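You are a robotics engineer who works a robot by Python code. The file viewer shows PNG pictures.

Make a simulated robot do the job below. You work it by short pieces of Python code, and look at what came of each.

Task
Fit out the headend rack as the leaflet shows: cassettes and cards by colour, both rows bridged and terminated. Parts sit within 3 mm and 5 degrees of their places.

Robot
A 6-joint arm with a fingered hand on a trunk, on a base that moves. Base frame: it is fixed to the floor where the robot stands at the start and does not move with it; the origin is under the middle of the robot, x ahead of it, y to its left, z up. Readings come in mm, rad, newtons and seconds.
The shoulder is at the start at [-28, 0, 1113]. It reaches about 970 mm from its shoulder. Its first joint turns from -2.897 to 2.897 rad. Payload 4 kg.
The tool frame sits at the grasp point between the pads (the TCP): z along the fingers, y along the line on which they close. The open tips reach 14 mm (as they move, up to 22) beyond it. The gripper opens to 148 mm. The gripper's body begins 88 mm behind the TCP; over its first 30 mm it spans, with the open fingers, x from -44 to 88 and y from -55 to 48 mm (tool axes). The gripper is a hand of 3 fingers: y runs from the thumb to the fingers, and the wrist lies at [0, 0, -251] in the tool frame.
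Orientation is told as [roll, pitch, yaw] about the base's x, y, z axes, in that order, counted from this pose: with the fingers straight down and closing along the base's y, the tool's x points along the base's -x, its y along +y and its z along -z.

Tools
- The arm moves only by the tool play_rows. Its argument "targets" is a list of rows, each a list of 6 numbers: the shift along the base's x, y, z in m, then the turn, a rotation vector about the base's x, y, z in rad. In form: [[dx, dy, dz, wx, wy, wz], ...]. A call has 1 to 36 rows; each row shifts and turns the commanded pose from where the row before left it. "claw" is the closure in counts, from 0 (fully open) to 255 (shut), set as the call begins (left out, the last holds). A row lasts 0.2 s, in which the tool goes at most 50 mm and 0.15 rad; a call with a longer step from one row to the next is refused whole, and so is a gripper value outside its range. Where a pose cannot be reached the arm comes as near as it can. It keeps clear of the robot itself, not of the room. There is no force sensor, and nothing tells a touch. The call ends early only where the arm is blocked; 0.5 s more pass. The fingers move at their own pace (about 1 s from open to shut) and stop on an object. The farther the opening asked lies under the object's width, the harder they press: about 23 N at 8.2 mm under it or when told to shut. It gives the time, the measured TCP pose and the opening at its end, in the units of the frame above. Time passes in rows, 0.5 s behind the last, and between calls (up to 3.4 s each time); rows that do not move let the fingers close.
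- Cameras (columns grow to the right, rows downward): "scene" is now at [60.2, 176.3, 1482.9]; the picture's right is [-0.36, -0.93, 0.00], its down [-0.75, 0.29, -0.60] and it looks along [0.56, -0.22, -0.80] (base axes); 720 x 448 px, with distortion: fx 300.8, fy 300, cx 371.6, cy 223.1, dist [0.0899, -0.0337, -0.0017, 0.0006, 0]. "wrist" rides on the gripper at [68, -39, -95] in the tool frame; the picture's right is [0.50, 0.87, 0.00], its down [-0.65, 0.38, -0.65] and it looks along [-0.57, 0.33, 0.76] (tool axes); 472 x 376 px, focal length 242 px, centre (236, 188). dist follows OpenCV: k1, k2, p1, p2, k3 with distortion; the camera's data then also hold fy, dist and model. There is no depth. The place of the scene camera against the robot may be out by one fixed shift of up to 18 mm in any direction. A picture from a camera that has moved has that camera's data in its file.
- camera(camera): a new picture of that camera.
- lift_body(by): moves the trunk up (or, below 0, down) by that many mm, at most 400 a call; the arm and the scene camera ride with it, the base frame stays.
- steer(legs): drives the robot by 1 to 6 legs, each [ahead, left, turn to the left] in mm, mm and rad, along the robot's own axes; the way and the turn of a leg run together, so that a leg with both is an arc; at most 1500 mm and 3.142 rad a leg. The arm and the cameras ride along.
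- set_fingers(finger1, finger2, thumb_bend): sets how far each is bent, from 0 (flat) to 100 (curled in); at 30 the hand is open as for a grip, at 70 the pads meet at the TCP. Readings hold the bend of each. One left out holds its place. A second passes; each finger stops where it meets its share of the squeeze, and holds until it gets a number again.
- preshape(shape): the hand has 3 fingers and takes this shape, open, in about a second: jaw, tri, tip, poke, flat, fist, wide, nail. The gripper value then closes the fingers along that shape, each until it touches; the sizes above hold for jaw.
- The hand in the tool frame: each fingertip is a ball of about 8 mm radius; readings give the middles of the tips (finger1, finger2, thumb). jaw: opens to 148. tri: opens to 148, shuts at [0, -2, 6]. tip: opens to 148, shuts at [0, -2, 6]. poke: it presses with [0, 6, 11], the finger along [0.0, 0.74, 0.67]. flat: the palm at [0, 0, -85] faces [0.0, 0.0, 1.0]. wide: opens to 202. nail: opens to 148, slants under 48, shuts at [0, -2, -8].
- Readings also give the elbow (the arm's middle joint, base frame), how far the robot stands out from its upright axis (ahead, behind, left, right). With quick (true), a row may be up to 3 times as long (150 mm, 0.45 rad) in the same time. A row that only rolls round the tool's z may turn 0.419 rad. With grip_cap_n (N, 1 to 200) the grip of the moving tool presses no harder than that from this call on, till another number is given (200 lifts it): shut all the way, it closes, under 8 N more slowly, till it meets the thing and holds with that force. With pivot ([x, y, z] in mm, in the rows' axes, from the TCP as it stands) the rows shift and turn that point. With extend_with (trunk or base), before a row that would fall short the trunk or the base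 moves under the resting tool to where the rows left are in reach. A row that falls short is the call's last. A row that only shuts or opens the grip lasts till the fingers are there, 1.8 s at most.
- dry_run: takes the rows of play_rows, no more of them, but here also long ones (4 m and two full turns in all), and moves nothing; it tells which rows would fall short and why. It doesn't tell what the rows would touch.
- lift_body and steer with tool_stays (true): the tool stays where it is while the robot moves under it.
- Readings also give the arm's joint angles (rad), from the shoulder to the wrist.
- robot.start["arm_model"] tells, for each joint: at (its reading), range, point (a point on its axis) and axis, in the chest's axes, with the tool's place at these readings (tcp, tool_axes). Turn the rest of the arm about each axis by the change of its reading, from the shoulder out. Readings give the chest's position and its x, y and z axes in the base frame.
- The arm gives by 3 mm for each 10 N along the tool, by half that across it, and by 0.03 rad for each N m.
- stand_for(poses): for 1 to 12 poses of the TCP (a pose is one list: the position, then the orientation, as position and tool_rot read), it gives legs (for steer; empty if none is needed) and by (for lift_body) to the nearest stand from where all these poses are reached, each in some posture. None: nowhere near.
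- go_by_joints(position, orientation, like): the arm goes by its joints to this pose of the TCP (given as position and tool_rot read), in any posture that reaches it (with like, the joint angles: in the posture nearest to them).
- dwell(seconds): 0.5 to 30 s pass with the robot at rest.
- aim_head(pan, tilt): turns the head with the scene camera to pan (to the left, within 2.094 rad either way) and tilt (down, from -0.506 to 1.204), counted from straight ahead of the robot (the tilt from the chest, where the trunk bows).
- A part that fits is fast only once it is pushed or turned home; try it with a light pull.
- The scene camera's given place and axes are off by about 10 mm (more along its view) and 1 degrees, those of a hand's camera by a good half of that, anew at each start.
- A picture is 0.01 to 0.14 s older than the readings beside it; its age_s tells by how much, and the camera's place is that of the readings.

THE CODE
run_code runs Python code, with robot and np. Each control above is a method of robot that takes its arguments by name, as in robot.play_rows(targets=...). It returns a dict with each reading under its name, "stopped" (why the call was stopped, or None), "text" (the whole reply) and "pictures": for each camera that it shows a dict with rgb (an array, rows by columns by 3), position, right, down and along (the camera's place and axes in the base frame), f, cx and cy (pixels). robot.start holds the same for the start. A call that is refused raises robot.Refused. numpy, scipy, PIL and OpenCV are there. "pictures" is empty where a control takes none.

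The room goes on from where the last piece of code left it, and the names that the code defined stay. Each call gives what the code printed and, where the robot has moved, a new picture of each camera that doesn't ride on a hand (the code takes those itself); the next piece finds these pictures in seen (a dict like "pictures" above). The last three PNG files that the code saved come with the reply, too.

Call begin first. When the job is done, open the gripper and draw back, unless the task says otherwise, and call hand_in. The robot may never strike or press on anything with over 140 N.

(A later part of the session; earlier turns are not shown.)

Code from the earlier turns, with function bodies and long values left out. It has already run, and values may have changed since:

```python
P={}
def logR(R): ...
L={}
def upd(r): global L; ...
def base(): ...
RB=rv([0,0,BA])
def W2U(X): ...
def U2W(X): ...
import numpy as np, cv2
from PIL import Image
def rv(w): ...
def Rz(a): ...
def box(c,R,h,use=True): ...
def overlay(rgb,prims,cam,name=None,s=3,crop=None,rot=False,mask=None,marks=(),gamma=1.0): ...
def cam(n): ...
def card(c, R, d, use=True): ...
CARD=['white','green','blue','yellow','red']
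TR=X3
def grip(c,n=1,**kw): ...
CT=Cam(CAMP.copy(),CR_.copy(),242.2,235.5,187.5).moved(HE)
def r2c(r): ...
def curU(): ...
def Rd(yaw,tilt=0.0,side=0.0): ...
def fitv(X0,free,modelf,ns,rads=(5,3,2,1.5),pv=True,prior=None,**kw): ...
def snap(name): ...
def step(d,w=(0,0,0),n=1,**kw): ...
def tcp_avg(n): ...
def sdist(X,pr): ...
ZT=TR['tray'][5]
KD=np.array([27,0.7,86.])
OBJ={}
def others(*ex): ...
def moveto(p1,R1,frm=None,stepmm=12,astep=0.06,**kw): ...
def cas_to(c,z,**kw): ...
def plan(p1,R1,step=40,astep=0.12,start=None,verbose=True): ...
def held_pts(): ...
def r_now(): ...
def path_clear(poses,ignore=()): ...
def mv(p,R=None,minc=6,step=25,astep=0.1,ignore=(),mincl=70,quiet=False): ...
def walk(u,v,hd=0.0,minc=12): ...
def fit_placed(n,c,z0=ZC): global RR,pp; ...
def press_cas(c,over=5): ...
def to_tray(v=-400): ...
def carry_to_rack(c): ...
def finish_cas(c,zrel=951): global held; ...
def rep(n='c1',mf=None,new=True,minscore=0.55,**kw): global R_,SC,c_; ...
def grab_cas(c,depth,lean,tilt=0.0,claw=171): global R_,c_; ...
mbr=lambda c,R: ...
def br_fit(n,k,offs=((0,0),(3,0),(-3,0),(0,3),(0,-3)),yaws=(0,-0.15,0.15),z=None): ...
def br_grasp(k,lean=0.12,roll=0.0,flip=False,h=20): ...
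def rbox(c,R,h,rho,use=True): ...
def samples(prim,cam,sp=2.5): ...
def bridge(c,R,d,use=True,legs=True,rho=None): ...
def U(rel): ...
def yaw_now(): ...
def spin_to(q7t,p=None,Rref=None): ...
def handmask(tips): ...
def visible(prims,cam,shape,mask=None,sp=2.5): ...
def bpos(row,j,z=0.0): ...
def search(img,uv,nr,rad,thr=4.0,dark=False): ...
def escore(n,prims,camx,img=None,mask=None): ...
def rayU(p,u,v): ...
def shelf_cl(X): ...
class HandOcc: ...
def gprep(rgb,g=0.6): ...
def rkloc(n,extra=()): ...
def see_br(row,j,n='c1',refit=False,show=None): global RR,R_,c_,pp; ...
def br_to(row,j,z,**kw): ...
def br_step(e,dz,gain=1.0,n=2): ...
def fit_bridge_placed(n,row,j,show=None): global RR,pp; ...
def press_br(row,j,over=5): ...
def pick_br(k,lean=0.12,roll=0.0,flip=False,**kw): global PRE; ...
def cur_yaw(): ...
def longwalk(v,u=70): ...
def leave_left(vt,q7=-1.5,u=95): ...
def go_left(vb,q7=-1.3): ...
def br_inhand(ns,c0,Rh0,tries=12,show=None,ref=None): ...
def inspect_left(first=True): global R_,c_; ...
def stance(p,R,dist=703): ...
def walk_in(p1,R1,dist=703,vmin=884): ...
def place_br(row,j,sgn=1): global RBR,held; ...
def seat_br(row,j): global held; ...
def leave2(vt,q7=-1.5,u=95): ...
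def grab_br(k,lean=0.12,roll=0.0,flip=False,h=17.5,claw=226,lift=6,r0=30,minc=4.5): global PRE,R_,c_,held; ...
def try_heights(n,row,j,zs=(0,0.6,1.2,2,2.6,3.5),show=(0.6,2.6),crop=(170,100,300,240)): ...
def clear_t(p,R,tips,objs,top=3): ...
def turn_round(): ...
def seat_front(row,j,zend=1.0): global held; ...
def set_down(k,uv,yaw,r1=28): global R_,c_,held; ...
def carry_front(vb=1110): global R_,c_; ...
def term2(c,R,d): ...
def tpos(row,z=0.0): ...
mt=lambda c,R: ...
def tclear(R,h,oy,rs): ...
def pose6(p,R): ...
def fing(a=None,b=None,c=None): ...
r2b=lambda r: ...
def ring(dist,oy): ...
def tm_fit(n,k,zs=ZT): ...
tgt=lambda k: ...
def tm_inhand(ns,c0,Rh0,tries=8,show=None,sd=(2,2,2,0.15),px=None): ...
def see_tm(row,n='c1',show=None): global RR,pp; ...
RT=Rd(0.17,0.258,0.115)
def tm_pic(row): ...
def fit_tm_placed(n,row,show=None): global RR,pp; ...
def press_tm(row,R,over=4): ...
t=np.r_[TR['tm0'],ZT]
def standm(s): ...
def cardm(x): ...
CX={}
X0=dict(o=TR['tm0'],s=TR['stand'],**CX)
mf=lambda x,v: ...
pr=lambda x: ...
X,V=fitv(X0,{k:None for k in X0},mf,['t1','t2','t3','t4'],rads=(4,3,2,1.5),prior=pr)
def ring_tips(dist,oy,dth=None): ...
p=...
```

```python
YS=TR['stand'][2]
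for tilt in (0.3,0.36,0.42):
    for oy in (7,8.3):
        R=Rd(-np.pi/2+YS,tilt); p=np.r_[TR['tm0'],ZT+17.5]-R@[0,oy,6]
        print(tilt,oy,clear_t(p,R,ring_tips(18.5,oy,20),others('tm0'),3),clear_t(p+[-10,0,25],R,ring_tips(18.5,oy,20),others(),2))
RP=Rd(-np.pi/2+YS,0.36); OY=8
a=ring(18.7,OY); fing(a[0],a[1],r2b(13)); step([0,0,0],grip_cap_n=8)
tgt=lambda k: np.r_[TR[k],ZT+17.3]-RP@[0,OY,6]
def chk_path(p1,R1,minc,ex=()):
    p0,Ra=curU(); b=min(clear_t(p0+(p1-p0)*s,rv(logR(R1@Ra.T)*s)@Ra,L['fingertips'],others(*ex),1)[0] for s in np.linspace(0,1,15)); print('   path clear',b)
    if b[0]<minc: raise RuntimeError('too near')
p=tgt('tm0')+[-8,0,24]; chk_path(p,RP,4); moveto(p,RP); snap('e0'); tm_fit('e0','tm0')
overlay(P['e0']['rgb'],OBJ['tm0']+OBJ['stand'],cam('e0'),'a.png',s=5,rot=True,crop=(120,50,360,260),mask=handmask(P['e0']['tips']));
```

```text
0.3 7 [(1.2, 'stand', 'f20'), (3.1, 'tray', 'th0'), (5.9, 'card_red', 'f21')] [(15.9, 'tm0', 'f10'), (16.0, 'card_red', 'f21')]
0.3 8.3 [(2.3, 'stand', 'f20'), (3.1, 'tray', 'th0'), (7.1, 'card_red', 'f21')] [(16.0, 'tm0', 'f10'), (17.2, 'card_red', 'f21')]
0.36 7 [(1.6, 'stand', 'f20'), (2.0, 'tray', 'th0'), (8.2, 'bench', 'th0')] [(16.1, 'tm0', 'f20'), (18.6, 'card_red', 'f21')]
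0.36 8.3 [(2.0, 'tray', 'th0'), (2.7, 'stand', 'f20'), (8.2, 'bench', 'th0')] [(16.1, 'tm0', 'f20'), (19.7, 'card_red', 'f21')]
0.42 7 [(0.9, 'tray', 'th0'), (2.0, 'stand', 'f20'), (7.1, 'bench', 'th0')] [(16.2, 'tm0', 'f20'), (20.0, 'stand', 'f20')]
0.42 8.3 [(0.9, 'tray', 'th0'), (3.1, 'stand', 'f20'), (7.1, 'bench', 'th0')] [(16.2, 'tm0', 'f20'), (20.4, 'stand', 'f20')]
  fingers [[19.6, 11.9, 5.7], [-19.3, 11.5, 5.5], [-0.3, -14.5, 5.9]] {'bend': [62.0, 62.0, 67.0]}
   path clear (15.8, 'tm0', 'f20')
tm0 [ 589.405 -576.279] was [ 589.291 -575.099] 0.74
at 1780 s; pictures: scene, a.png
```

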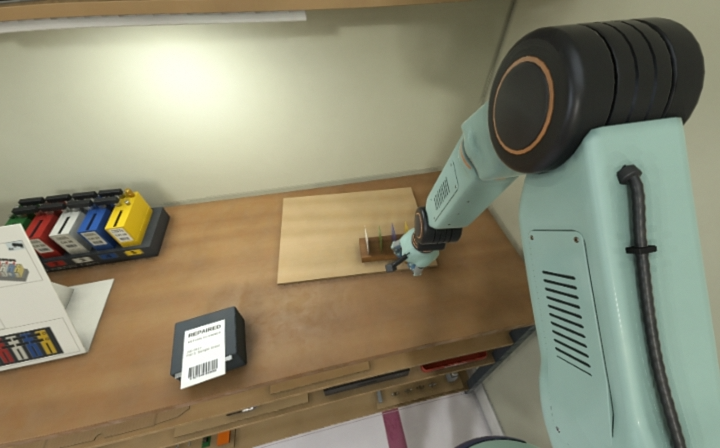

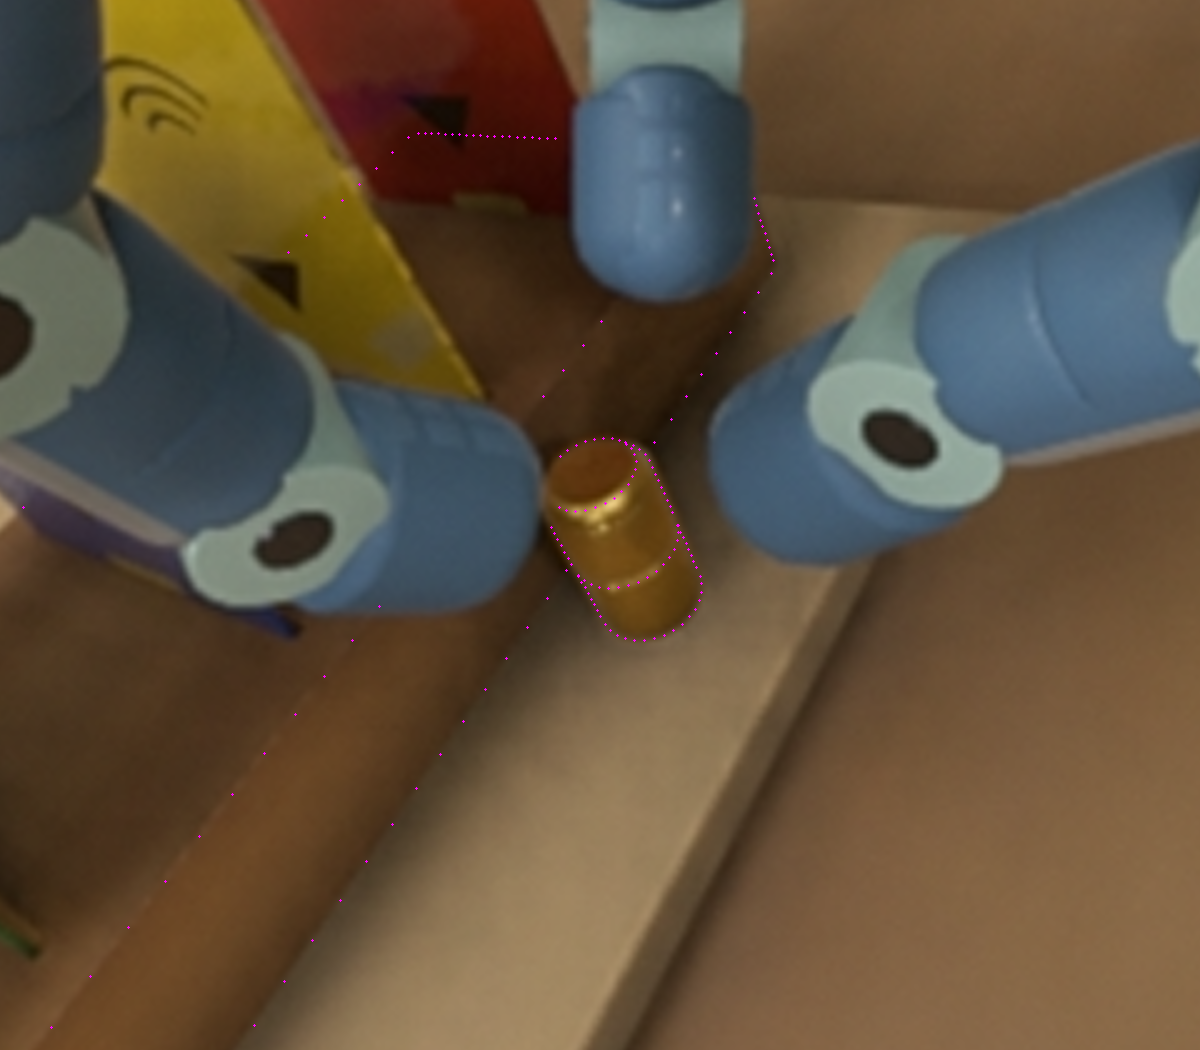

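```python
print(clear_t(tgt('tm0'),RP,L['fingertips'],others(),4))
moveto(tgt('tm0')+[-3,0,9],RP,tcp_avg('e0'),stepmm=6); snap('e0'); tm_fit('e0','tm0'); moveto(tgt('tm0'),RP,tcp_avg('e0'),stepmm=4)
cw=RP.T@(np.r_[TR['tm0'],ZT]-tgt('tm0')); Rw=RP.T.copy(); snap('c1'); c_,R_,sc=tm_inhand(['c1'],cw,Rw,show='a.png',sd=(2,2,0.5,0.02)); print(cw,RP@(c_-cw))
overlay(P['c1']['rgb'],mt(c_,R_),CT,'b.png',s=5,rot=True,crop=(120,50,360,260),mask=handmask(P['c1']['tips']));
```

```text
[(1.0, 'tray', 'th0'), (1.5, 'stand', 'f10'), (4.2, 'tm0', 'f20'), (7.2, 'bench', 'th0')]
tm0 [ 589.269 -576.097] was [ 589.405 -576.279] 0.68
  tm inhand bottom [ 0.28  1.54 21.49] axis [ 0.019  0.367 -0.93 ] at z=6 [0.6  7.66 6.  ] score 0.76 n 139 [[19.6, 11.9, 5.7], [-19.3, 11.5, 5.5], [0.1, -12.5, 5.4]]
[-0.442  1.922 22.191] [-0.553  0.751  0.546]
at 1782 s; pictures: scene, a.png, b.png
```

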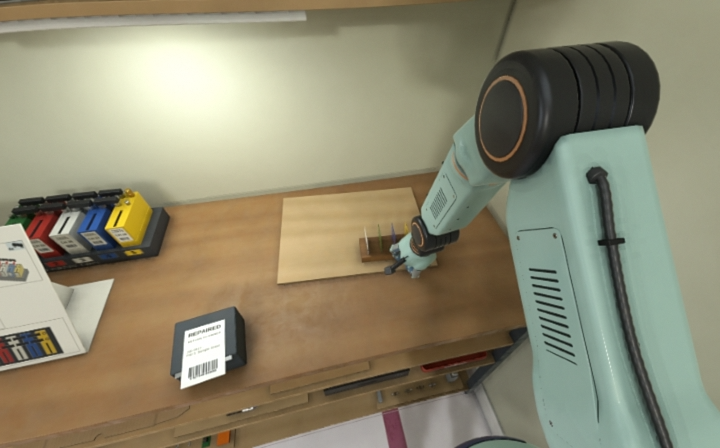

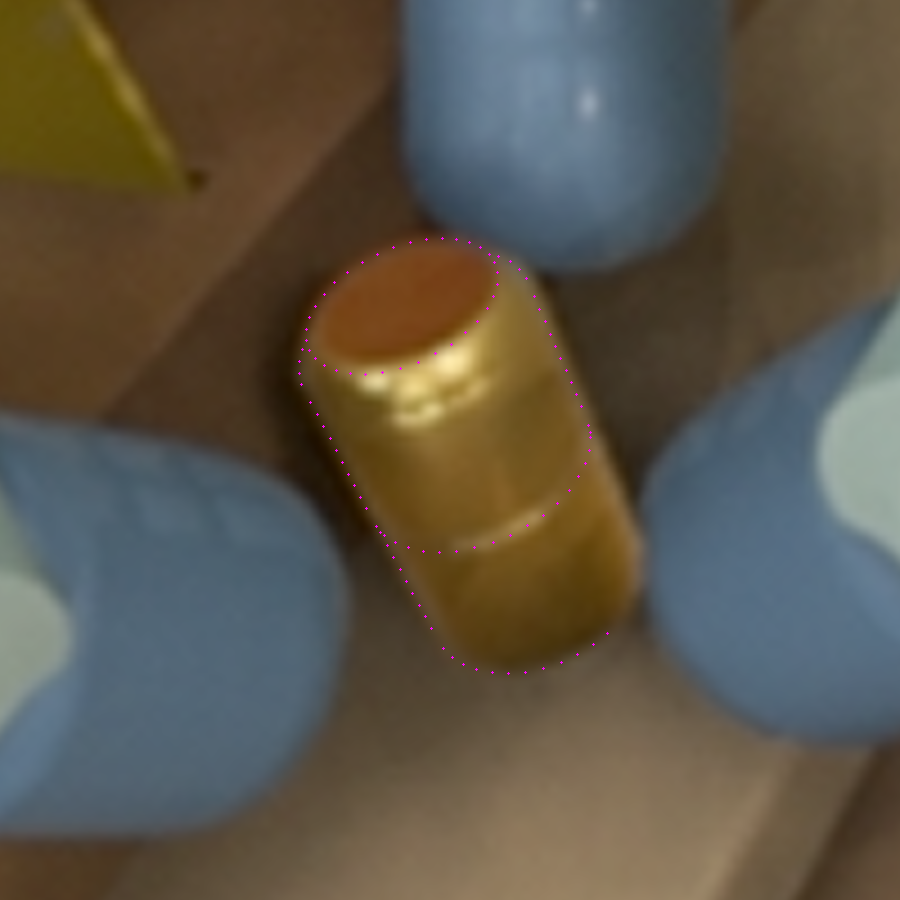

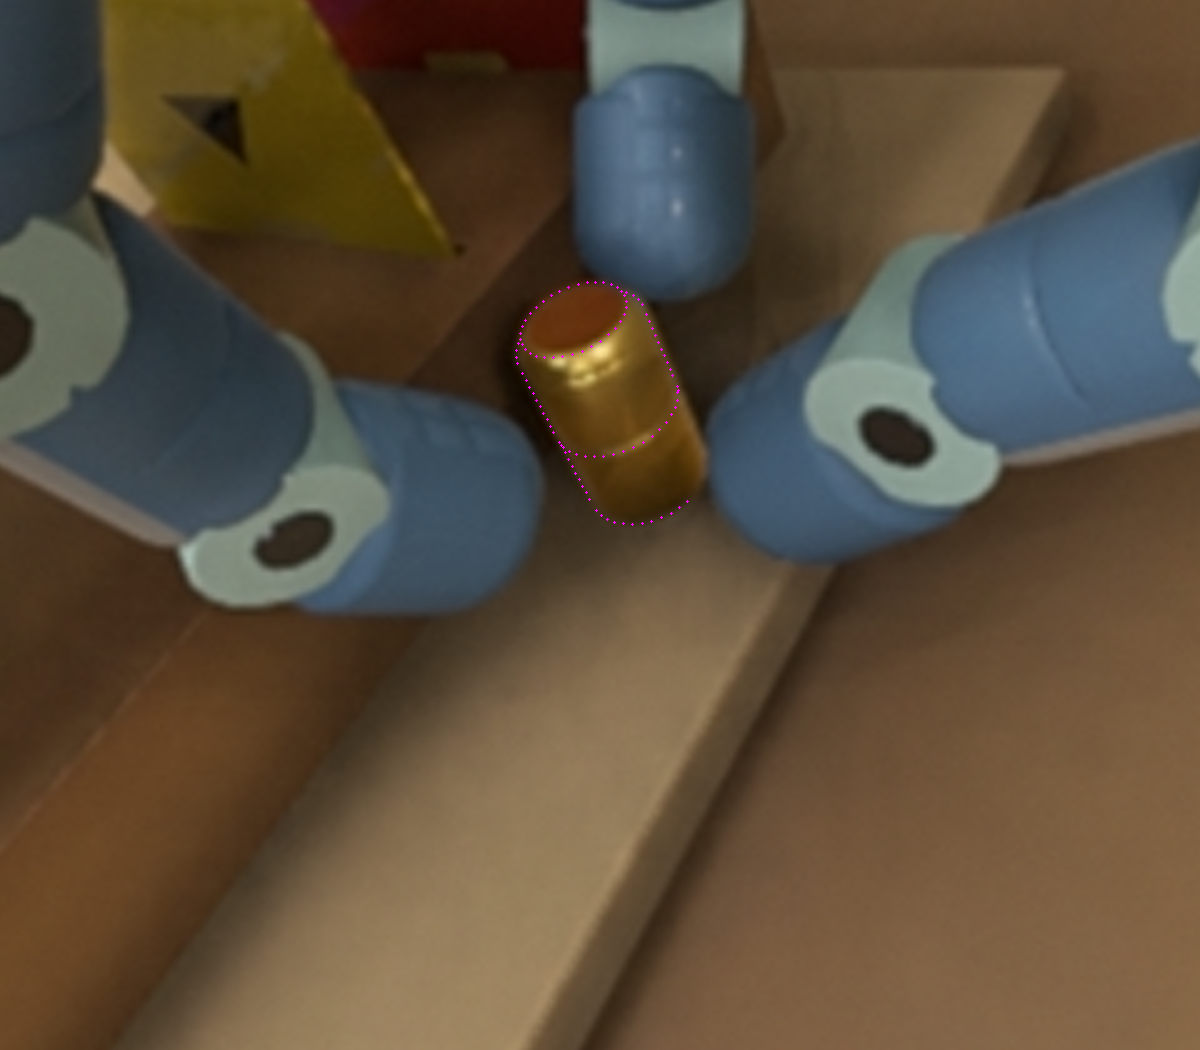

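```python
fing(66.9,66.9,None); snap('c1'); c_,R_,sc=tm_inhand(['c1'],c_,R_,sd=(1.5,1.5,1,0.1)); step([-1,0,4],n=2); held=('tm0',mt)
snap('c2'); c_,R_,sc=tm_inhand(['c2'],c_,R_,show='a.png',sd=(1.5,1.5,2,0.15))
```

```text
fingers [[14.4, 8.1, 5.5], [-15.7, 9.7, 5.9], [0.3, -13.0, 5.1]] {'bend': [66.0, 65.0, 67.0]}
  tm inhand bottom [-1.75  0.28 20.39] axis [ 0.046  0.381 -0.923] at z=6 [-1.02  6.23  6.  ] score 0.84 n 84 [[14.4, 8.1, 5.5], [-15.7, 9.7, 5.9], [0.3, -13.0, 5.1]]
  tm inhand bottom [-1.03  0.88 20.37] axis [ 0.002  0.374 -0.928] at z=6 [-0.99  6.67  6.  ] score 0.79 n 84 [[13.1, 8.4, 6.4], [-13.7, 8.8, 5.9], [0.3, -13.0, 5.1]]
at 1786 s; pictures: scene, a.png
```

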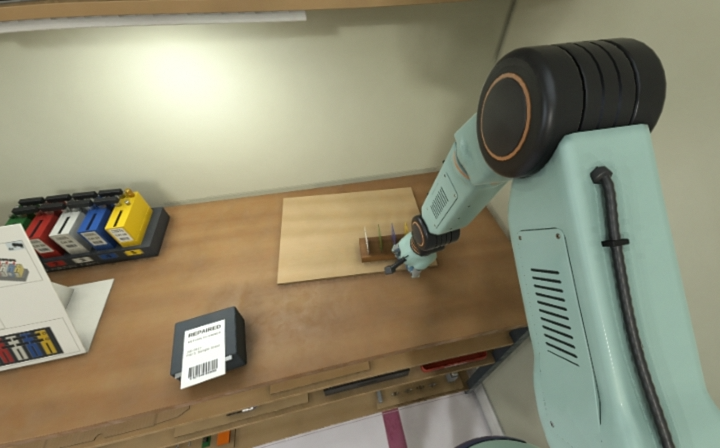

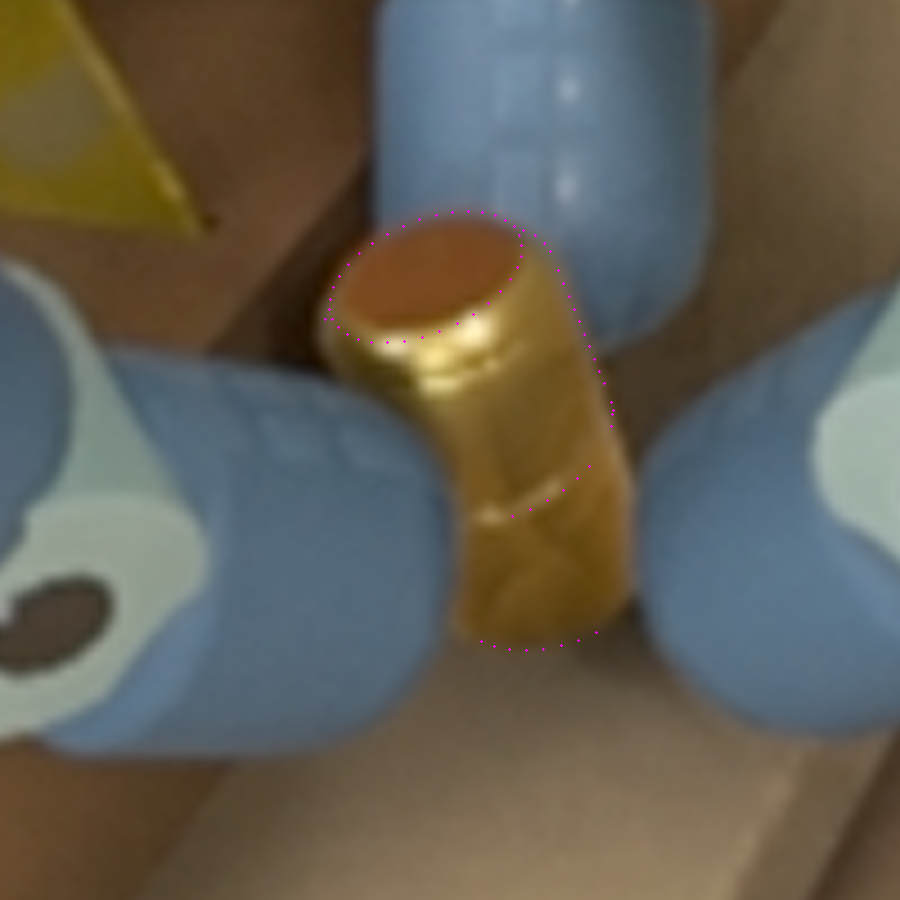

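```python
step([-6,0,8],n=2); p=curU()[0]; chk_path(p+[0,190,0],RP,5,('tm0',)); step([0,190,0],n=12); p=curU()[0]; chk_path(p+[55,0,0],RP,5,('tm0',)); step([55,0,0],n=4)
snap('c2'); c_,R_,sc=tm_inhand(['c2'],c_,R_,show='a.png',sd=(1.5,1.5,2,0.15)); p,R=tcp_avg('c2'); b=p+R@c_; print(b,(R@R_)[:,2],clear_t(p-[0,0,b[2]-ZT+0.3],R,L['fingertips'],others('tm0'),2))
if sc>0.6 and np.abs((R@R_)[:2,2]).max()<0.1:
    step([0,0,ZT-b[2]+0.2],n=4); fing(62.5,62.5,None); held=None; step([-2,0,24],n=4); TR['tm0']=b[:2]; snap('e0'); tm_fit('e0','tm0')
    overlay(P['e0']['rgb'],OBJ['tm0'],cam('e0'),'b.png',s=5,rot=True,crop=(120,50,360,260),mask=handmask(P['e0']['tips']));
```

```text
path clear (11.5, 'stand', 'f20')
   path clear (14.7, 'tray', 'th0')
  tm inhand bottom [-1.04  2.52 20.9 ] axis [ 0.013  0.269 -0.963] at z=6 [-0.84  6.67  6.  ] score 0.81 n 86 [[13.1, 8.4, 6.4], [-13.0, 10.2, 6.5], [0.3, -13.0, 5.1]]
[ 637.861 -384.654  841.849] [-0.092 -0.011  0.996] [(0.5, 'tray', 'th0'), (6.7, 'bench', 'th0')]
  fingers [[18.6, 11.3, 5.9], [-17.3, 10.9, 5.4], [0.3, -13.0, 4.9]] {'bend': [63.0, 62.0, 66.0]}
tm0 [ 636.441 -387.806] was [ 637.861 -384.654] 0.79
at 1795 s; pictures: scene, a.png, b.png
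```

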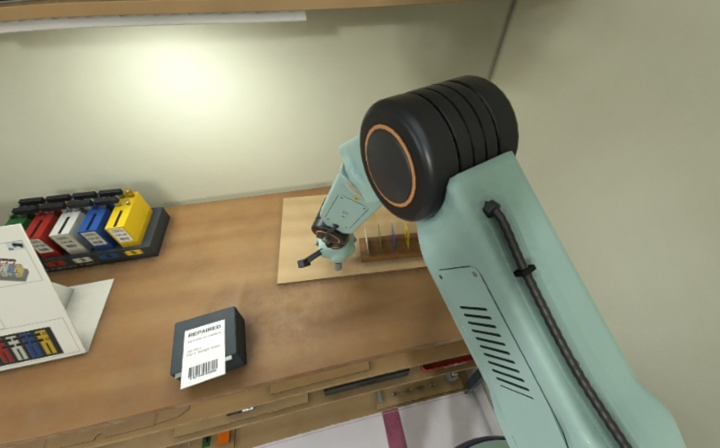

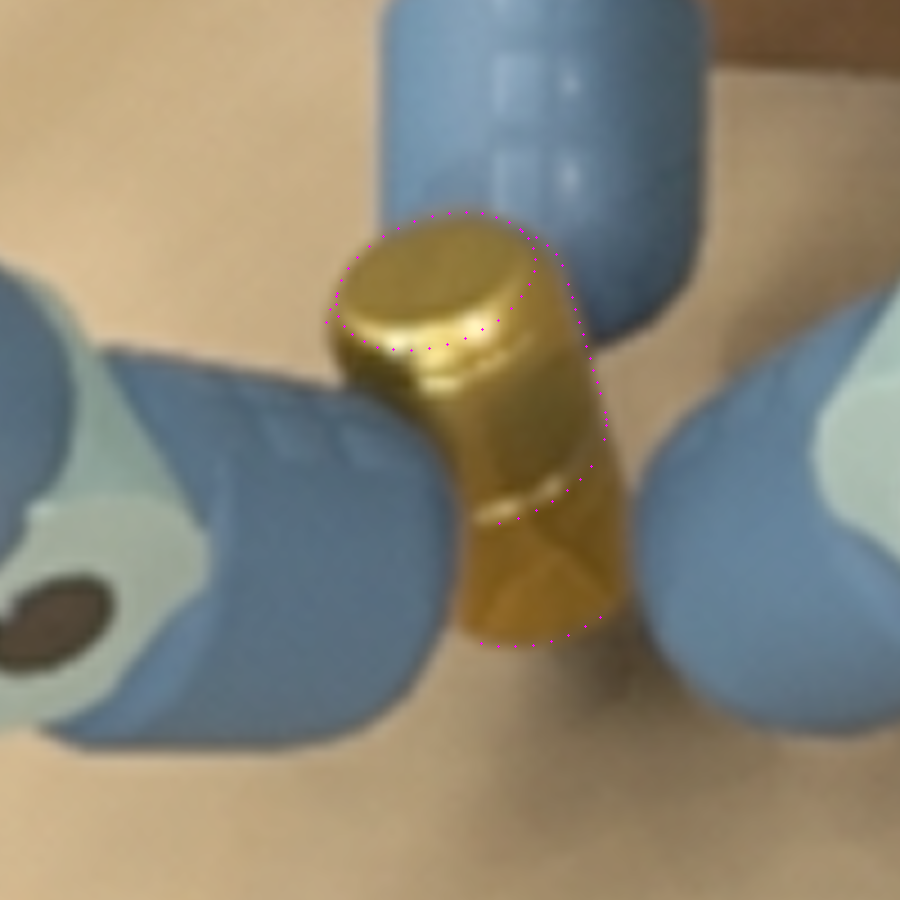

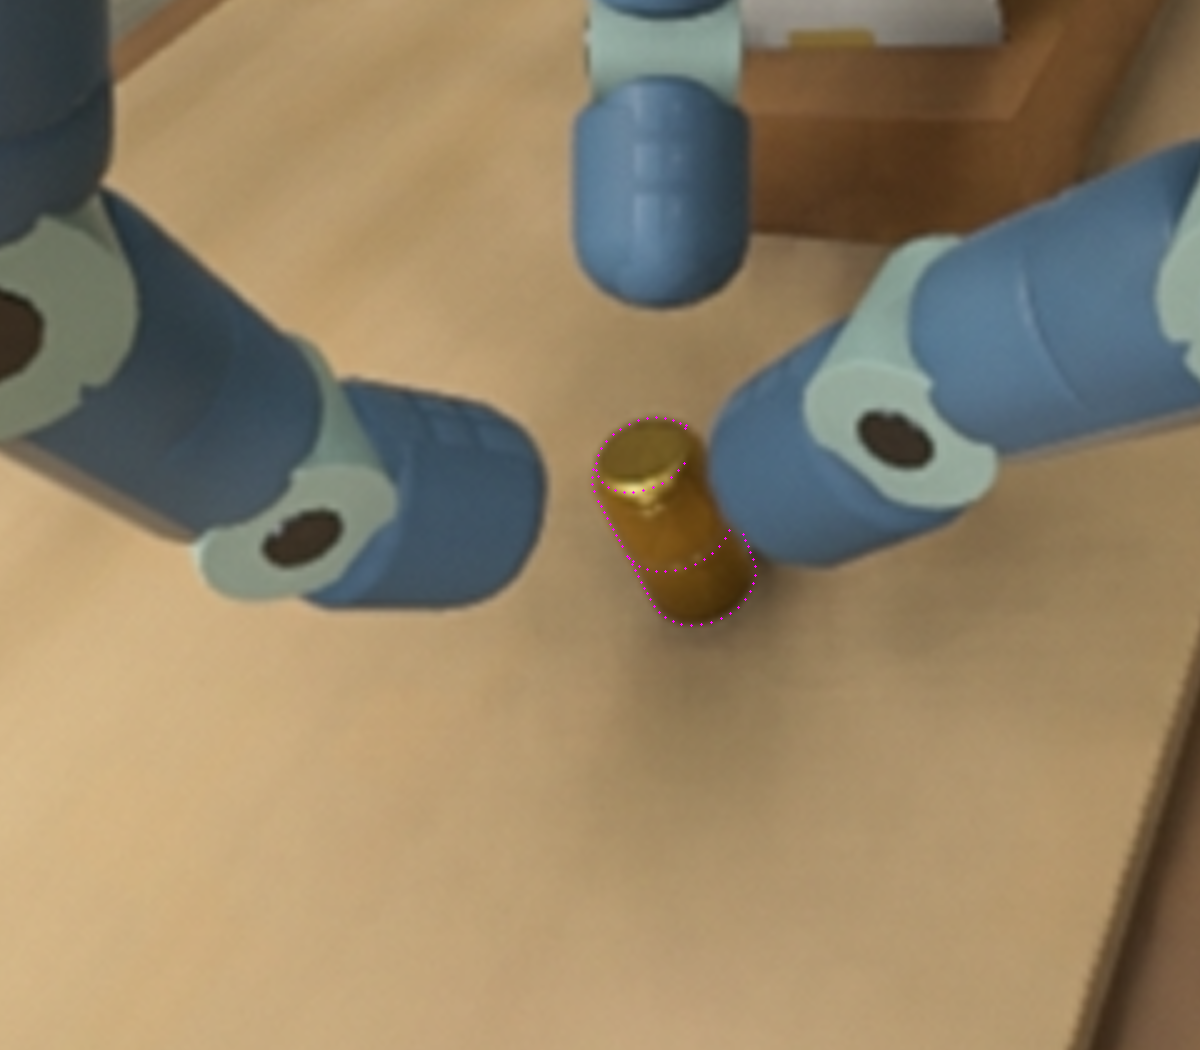

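```python
O2={k:v for k,v in OBJ.items() if k in('br4','br5','yellow','wall','tm1')}
for side in (0.05,0.12):
    res=[]
    for yaw in (-0.16,-0.08,0,0.08,0.16):
        R=Rd(yaw,0.145,side); p=tpos(1,20)-R@[0,3,6]; res.append((yaw,clear_t(p,R,ring_tips(14,3),O2,1)[0],clear_t(p,R,ring_tips(17.5,3),O2,1)[0][0]))
    print(side,res,np.round(p-R[:,2]*251))
step([0,0,40],n=3); RT=Rd(0.0,0.19,0.03); OY=3; HT=17.0
tgt=lambda k: np.r_[TR[k],ZT+HT]-RT@[0,OY,6]
mv(tgt('tm0')+[0,10,90],Rd(-0.8,0.2),quiet=True); mv(tgt('tm0')+[0,10,80],RT,quiet=True); print(clear_t(tgt('tm0'),RT,ring_tips(19,3),others('tm0'),3))
```

```text
0.05 [(-0.16, (1.7, 'br5', 'f10'), -0.5), (-0.08, (2.4, 'tm1', 'f20'), 0.3), (0, (3.1, 'tm1', 'f20'), 0.9), (0.08, (2.5, 'br5', 'f20'), 0.4), (0.16, (1.3, 'br5', 'f20'), 0.3)] [ 812.  115. 1215.]
0.12 [(-0.16, (1.6, 'br5', 'f10'), -0.5), (-0.08, (2.4, 'tm1', 'f20'), 0.3), (0, (3.1, 'tm1', 'f20'), 1.3), (0.08, (2.8, 'br5', 'f20'), 1.1), (0.16, (1.6, 'br5', 'f20'), 0.9)] [ 812.   97. 1213.]
NO PLAN [-0.36  0.69  0.    1.68  2.86 -0.46  0.49] 2.1
Traceback (most recent call last):
  File "code171", line 9, in <module>
    mv(tgt('tm0')+[0,10,90],Rd(-0.8,0.2),quiet=True); mv(tgt('tm0')+[0,10,80],RT,quiet=True); print(clear_t(tgt('tm0'),RT,ring_tips(19,3),others('tm0'),3))
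    ~~^^^^^^^^^^^^^^^^^^^^^^^^^^^^^^^^^^^^^^^^^^^^^^
  File "code70", line 49, in mv
    if pl is None: plan(U2W(p),RB@R,step,astep); raise RuntimeError('no plan')
                                                 ^^^^^^^^^^^^^^^^^^^^^^^^^^^^^
RuntimeError: no plan
at 1796 s; pictures: scene
```

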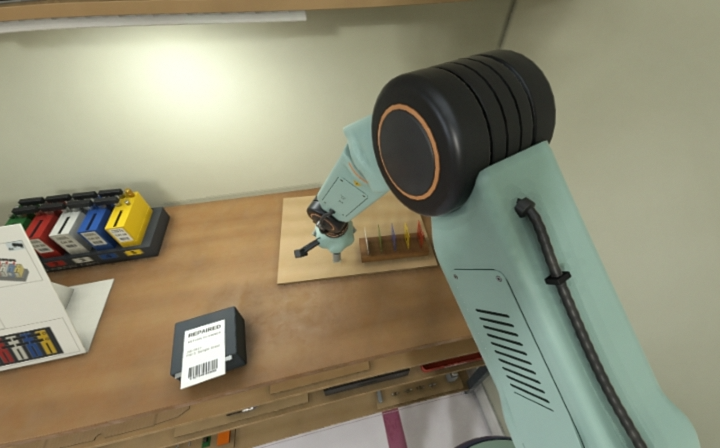

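```python
print(L['joint angles'],curU()); print([ (j['range']) for j in robot.start['arm_model']['joints']] if isinstance(robot.start['arm_model'],dict) and 'joints' in robot.start['arm_model'] else robot.start['arm_model'])
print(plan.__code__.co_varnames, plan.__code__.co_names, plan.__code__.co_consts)
```

```text
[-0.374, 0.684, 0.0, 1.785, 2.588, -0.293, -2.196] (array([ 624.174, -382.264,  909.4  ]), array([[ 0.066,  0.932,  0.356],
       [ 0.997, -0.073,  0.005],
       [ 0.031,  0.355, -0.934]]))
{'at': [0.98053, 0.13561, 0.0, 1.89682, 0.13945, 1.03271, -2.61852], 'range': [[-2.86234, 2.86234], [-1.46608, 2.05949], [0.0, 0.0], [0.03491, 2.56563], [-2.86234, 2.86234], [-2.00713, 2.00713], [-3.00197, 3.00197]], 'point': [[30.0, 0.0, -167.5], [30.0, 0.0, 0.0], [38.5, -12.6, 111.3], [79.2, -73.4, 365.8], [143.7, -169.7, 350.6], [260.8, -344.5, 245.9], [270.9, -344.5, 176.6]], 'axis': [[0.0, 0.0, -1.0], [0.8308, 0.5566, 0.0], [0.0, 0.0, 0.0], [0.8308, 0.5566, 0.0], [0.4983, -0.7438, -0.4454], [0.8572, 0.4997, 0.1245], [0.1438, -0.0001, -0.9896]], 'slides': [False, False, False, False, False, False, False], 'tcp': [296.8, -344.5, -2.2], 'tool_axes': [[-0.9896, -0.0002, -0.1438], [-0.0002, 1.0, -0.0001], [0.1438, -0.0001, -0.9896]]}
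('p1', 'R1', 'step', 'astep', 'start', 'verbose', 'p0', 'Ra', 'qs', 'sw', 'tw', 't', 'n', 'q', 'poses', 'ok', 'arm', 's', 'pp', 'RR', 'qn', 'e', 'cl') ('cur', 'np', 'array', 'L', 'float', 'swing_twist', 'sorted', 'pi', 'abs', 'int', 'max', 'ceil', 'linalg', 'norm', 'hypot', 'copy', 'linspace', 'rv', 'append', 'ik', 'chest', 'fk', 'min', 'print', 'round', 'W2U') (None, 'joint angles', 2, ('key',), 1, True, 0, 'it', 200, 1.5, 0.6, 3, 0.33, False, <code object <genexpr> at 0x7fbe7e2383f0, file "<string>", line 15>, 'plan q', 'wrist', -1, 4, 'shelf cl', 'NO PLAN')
at 1796 s; pictures: none, as the robot has not moved
```

```python
p,R=curU(); Rq=rv([0,0.12,0])@R
for side in (0,0.1,-0.1,0.2,-0.2):
    pl=plan(U2W([590,-370,1020]),RB@rv([side,0,0])@R,25,0.1,verbose=False); print(side,None if pl is None else pl[1].round(2))
```

```text
0 [-0.43  0.43  0.    1.85  2.75 -0.48 -2.32]
0.1 None
-0.1 [-0.48  0.46  0.    1.82  2.61 -0.57 -2.2 ]
0.2 None
-0.2 [-0.52  0.49  0.    1.78  2.51 -0.67 -2.12]
at 1796 s; pictures: none, as the robot has not moved
```

```python
mv([590,-370,1020],rv([-0.05,0,0])@R); q=np.array(L['joint angles']); like=q.copy(); like[4]-=np.pi; like[5]*=-1; like[6]+=np.pi
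ps=pose6(*curU()); print(ps,L['position'],L['tool_rot'],like)
r=upd(robot.go_by_joints(position=ps[:3],orientation=ps[3:],like=[float(x) for x in like])); print(r['stopped'],L['joint angles'],curU()[0])
```

```text
mv [ 590 -370 1020] q [-0.45  0.44  0.    1.84  2.67 -0.52 -2.25] shelf 278 clear (50.0, 'card_white', 'f21', np.int64(0))
[625.7, -309.7, 1021.1, 0.3650000000000001, -0.016000000000000236, -1.5320000000000005] [625.7, -309.7, 1021.1] [0.365, -0.016, -1.532] [-0.45   0.442  0.     1.833 -0.458  0.524  0.87 ]
None [-0.45, 0.443, 0.0, 1.831, -0.454, 0.524, 0.864] [ 591.697 -369.291 1020.8  ]
at 1802 s; pictures: scene
```

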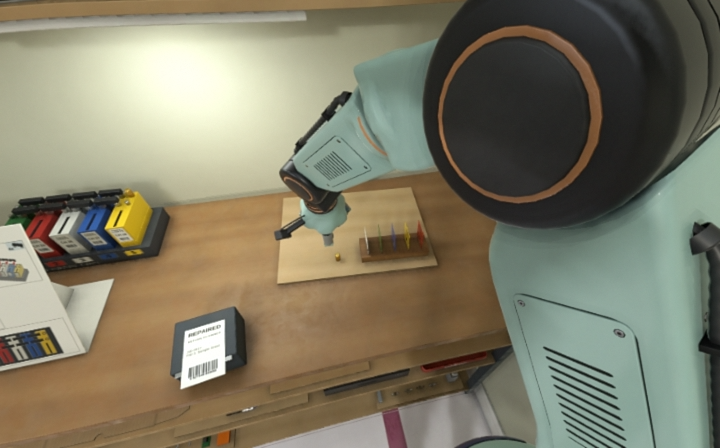

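```python
mv([590,-470,1020],Rd(-0.8,0.15),quiet=True); mv([620,-570,1020],RT,quiet=True); walk(0,-392)
fing(*ring(19,OY)); step([0,0,0],grip_cap_n=10)
print(clear_t(tgt('tm0'),RT,L['fingertips'],others('tm0'),3))
mv(tgt('tm0')+[0,0,70],RT,quiet=True); mv(tgt('tm0')+[0,0,24],RT,minc=4); snap('e0'); tm_fit('e0','tm0')
moveto(tgt('tm0')+[0,0,14],RT,tcp_avg('e0')); snap('e0'); tm_fit('e0','tm0'); moveto(tgt('tm0'),RT,tcp_avg('e0'),stepmm=5)
cw=RT.T@(np.r_[TR['tm0'],ZT]-tgt('tm0')); Rw=RT.T.copy(); snap('c0'); c_,R_,sc=tm_inhand(['c0'],cw,Rw,show='a.png',sd=(2,2,0.7,0.02)); print(cw,RT@(c_-cw))
```

```text
walk (0, -392, 0.0) clear (85.5, 'card_blue', 'f10', np.int64(1)) base now [   3.2 -387.9    0. ] -0.006
  fingers [[17.7, 9.8, 6.4], [-17.5, 10.9, 6.0], [-0.4, -18.2, 6.1]] {'bend': [63.0, 63.0, 65.0]}
[(5.0, 'tray', 'f10'), (11.2, 'bench', 'f10'), (16.5, 'card_white', 'th1')]
mv [ 635. -391.  875.] q [ 0.01  0.89  0.    1.41  0.06  0.58 -1.64] shelf 274 clear (10.8, 'tm0', 'f10', np.int64(3))
tm0 [ 638.21  -385.006] was [ 636.441 -387.806] 0.85
tm0 [ 637.681 -385.429] was [ 638.21  -385.006] 0.81
  tm inhand bottom [ 3.43  1.87 23.75] axis [-0.188  0.019 -0.982] at z=6 [0.03 2.21 6.  ] score 0.78 n 132 [[17.7, 9.8, 6.4], [-17.5, 10.9, 6.0], [-0.4, -18.2, 6.1]]
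[ 3.209  2.49  22.687] [-0.013 -0.592 -1.104]
at 1813 s; pictures: scene, a.png
```

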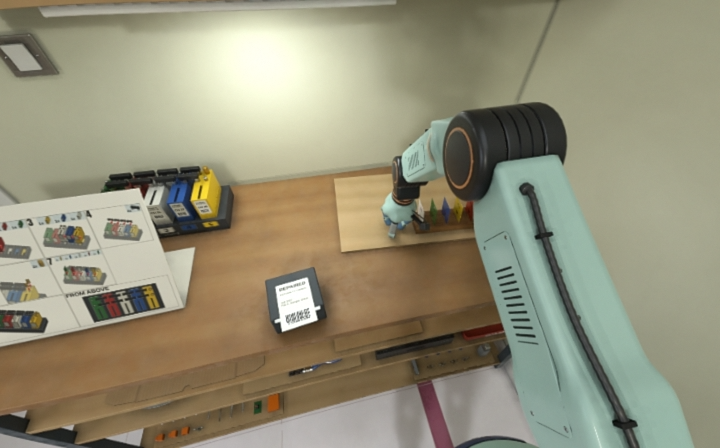

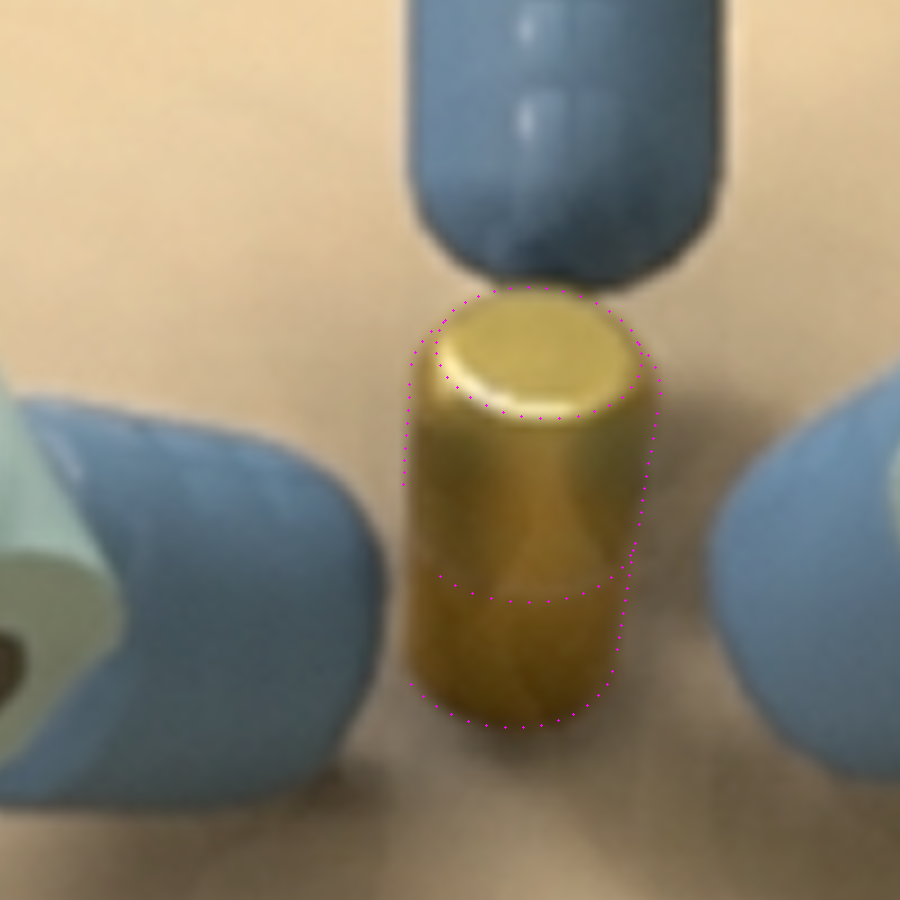

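```python
step([0,-0.6,-1.0]); fing(*ring(12.0,OY)); snap('c1'); c_,R_,sc=tm_inhand(['c1'],cw,Rw,sd=(1.5,1.5,1,0.15)); step([0,0,6],n=3); held=('tm0',mt)
snap('c2'); c_,R_,sc=tm_inhand(['c2'],c_,R_,sd=(1.5,1.5,2,0.15))
if sc>0.6 and c_[2]<24.5:
    step([0,0,40],n=3); upd(robot.dwell(seconds=3)); snap('c3'); step([20,25,20],n=2); snap('c4')
    tm_inhand(['c3'],c_,R_); tm_inhand(['c4'],c_,R_); tm_inhand(['c3','c4'],c_,R_); c_,R_,sc=tm_inhand(['c3','c4'],c_,R_,px=-0.4,show='a.png')
```

```text
fingers [[12.7, 7.1, 6.1], [-12.2, 6.7, 6.9], [-0.3, -9.9, 6.2]] {'bend': [66.0, 67.0, 69.0]}
  tm inhand bottom [-0.25  1.41 23.4 ] axis [-0.073  0.115 -0.991] at z=6 [-1.53  3.43  6.  ] score 0.77 n 61 [[12.7, 7.1, 6.1], [-12.2, 6.7, 6.9], [-0.3, -9.9, 6.2]]
  tm inhand bottom [-0.12  1.55 24.12] axis [-0.088  0.127 -0.988] at z=6 [-1.73  3.88  6.  ] score 0.75 n 58 [[12.7, 7.1, 6.1], [-12.2, 6.7, 6.9], [-0.3, -9.9, 6.2]]
  tm inhand bottom [-0.35  1.86 24.48] axis [-0.088  0.122 -0.989] at z=6 [-2.    4.14  6.  ] score 0.84 n 59 [[12.7, 7.1, 6.1], [-12.2, 6.7, 6.9], [-0.3, -9.9, 6.2]]
  tm inhand bottom [-0.34  1.87 24.43] axis [-0.084  0.119 -0.989] at z=6 [-1.91  4.09  6.  ] score 0.85 n 57 [[12.7, 7.1, 6.1], [-12.2, 6.7, 6.9], [-0.3, -9.9, 6.2]]
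  tm inhand bottom [-0.37  1.89 24.52] axis [-0.087  0.121 -0.989] at z=6 [-2.    4.15  6.  ] score 0.84 n 115 [[12.7, 7.1, 6.1], [-12.2, 6.7, 6.9], [-0.3, -9.9, 6.2]]
  tm inhand bottom [ 0.75  1.27 22.54] axis [-0.072  0.111 -0.991] at z=6 [-0.46  3.12  6.  ] score 0.78 n 115 [[12.7, 7.1, 6.1], [-12.2, 6.7, 6.9], [-0.3, -9.9, 6.2]]
at 1821 s; pictures: scene, a.png
```

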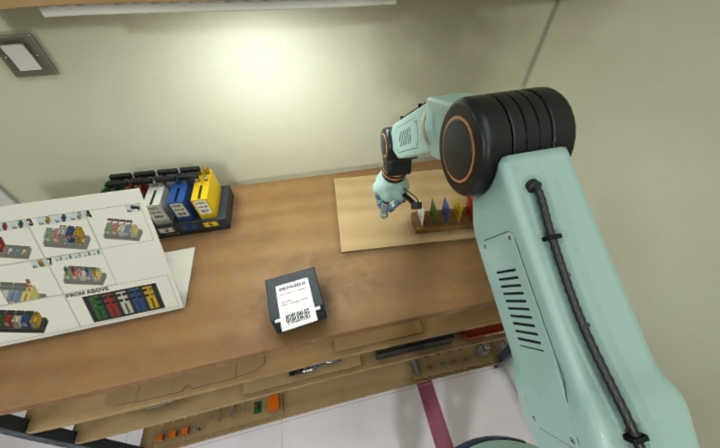

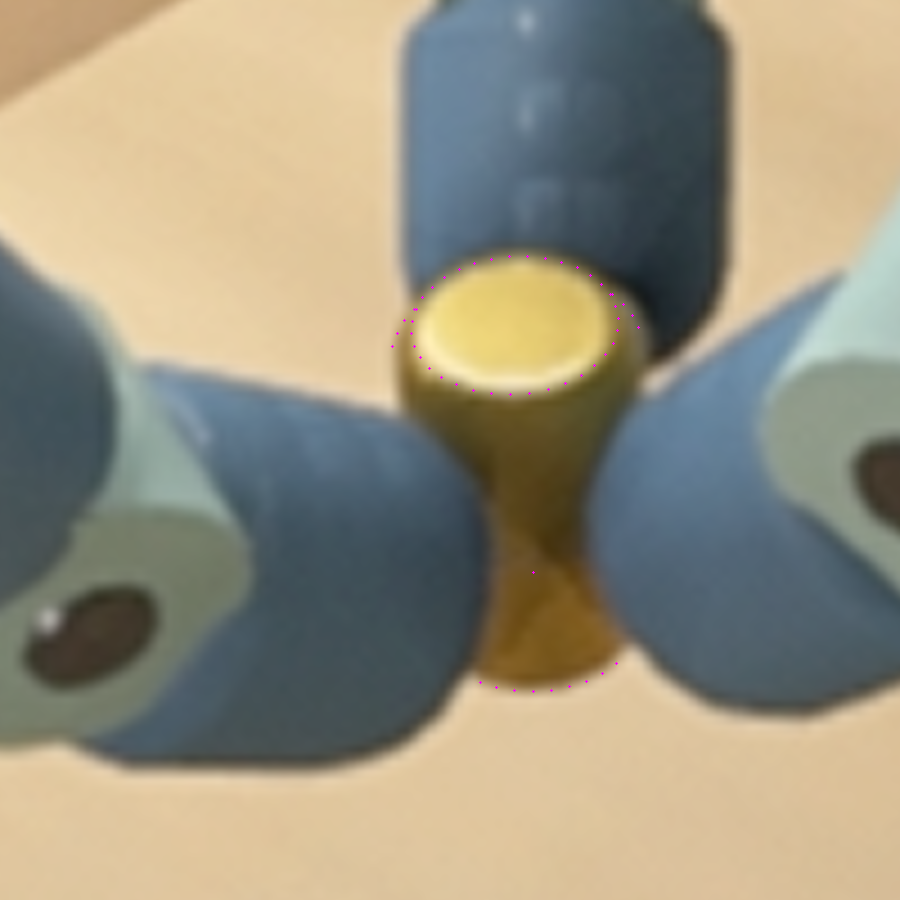

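```python
RT=Rd(0.0,0.148,0.11); print((RT@R_)[:,2]); o=W2U(base()[0])
mv([o[0]+660,o[1]+28,1005],RT,quiet=True); walk(70,-250); o=W2U(base()[0]); mv([o[0]+712,o[1]+24,1005],RT,quiet=True); walk(85,103); walk(112,103); upd(robot.aim_head(pan=0.0,tilt=0.7))
mv(tpos(1,32)+[-5,-5,0]-RT@c_,RT,minc=5); mv(tpos(1,20)+[0,-0.5,0]-RT@c_,RT,minc=3); e=see_tm(1)
step([-e[0]*0.8,-e[1]*0.8,15-e[2]],n=2); e=see_tm(1)
for i in range(5):
    z=(12,14)[i%2] if i else 12
    step([-e[0]*0.7,-e[1]*0.7,z-e[2]],n=1); e=see_tm(1,show='a.png')
    if np.abs(e[:2]).max()<0.45 and e[2]<13: break
Image.fromarray(tm_pic(1)).save('b.png')
for z in (10,6,3): print(z,clear_t(tpos(1,z)-RT@c_,RT,L['fingertips'],O2,2))
```

```text
[-0.075  0.001  0.997]
walk (70, -250, 0.0) clear (122.6, 'card_white', 'th0', np.int64(0)) base now [  71.2 -250.     0. ] 0.006
walk (85, 103, 0.0) clear (39.9, 'br5', 'held', np.int64(23)) base now [ 85.5 101.2   0. ] -0.012
walk (112, 103, 0.0) clear (18.4, 'br5', 'held', np.int64(23)) base now [109.9 104.8   0. ] -0.002
mv [841. 122. 995.] q [ 0.01  1.08  0.    0.63  0.12  1.21 -1.61] shelf 100 clear (14.5, 'br5', 'held', np.int64(0))
mv [846. 127. 983.] q [ 0.01  1.12  0.    0.57  0.12  1.22 -1.6 ] shelf 111 clear (8.0, 'br5', 'f10', np.int64(1))
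   term off (u,v,up) [ 0.28 -1.1  18.42] axis [-0.07   0.006] n 1131 0.27 read-seen [-1.1 -0.2  1. ] [[12, 7, 7], [-12, 6, 6], [-1, -10, 5]]
   term off (u,v,up) [ 0.18 -0.27 14.73] axis [-0.07   0.005] n 1126 0.3 read-seen [-0.8  0.5  0.6] [[12, 7, 7], [-12, 6, 6], [-1, -10, 5]]
   term off (u,v,up) [-0.93 -0.18 12.98] axis [-0.081  0.006] n 1148 0.35 read-seen [-0.3  0.6 -0.2] [[12, 7, 7], [-12, 6, 6], [-1, -10, 5]]
   term off (u,v,up) [ 0.86 -0.23 13.81] axis [-0.075  0.005] n 1124 0.29 read-seen [ 0.1 -0.1  0.3] [[12, 7, 7], [-12, 6, 6], [-1, -10, 5]]
   term off (u,v,up) [-0.87 -0.15 12.87] axis [-0.082  0.006] n 1145 0.36 read-seen [-0.4 -0.1 -0.2] [[12, 7, 7], [-12, 6, 6], [-1, -10, 5]]
   term off (u,v,up) [ 0.85 -0.24 13.68] axis [-0.076  0.005] n 1120 0.31 read-seen [-0.6 -0.5  0.5] [[12, 7, 7], [-12, 6, 6], [-1, -10, 5]]
   term off (u,v,up) [-0.63 -0.2  11.78] axis [-0.081  0.006] n 1136 0.34 read-seen [-0.1  0.4  0.6] [[12, 7, 7], [-12, 6, 6], [-1, -10, 5]]
10 [(4.7, 'br5', 'f20'), (8.3, 'tm1', 'f20')]
6 [(4.0, 'br5', 'f20'), (5.9, 'yellow', 'f10')]
3 [(3.6, 'br5', 'f20'), (3.9, 'yellow', 'f10')]
at 1836 s; pictures: scene, a.png, b.png
```

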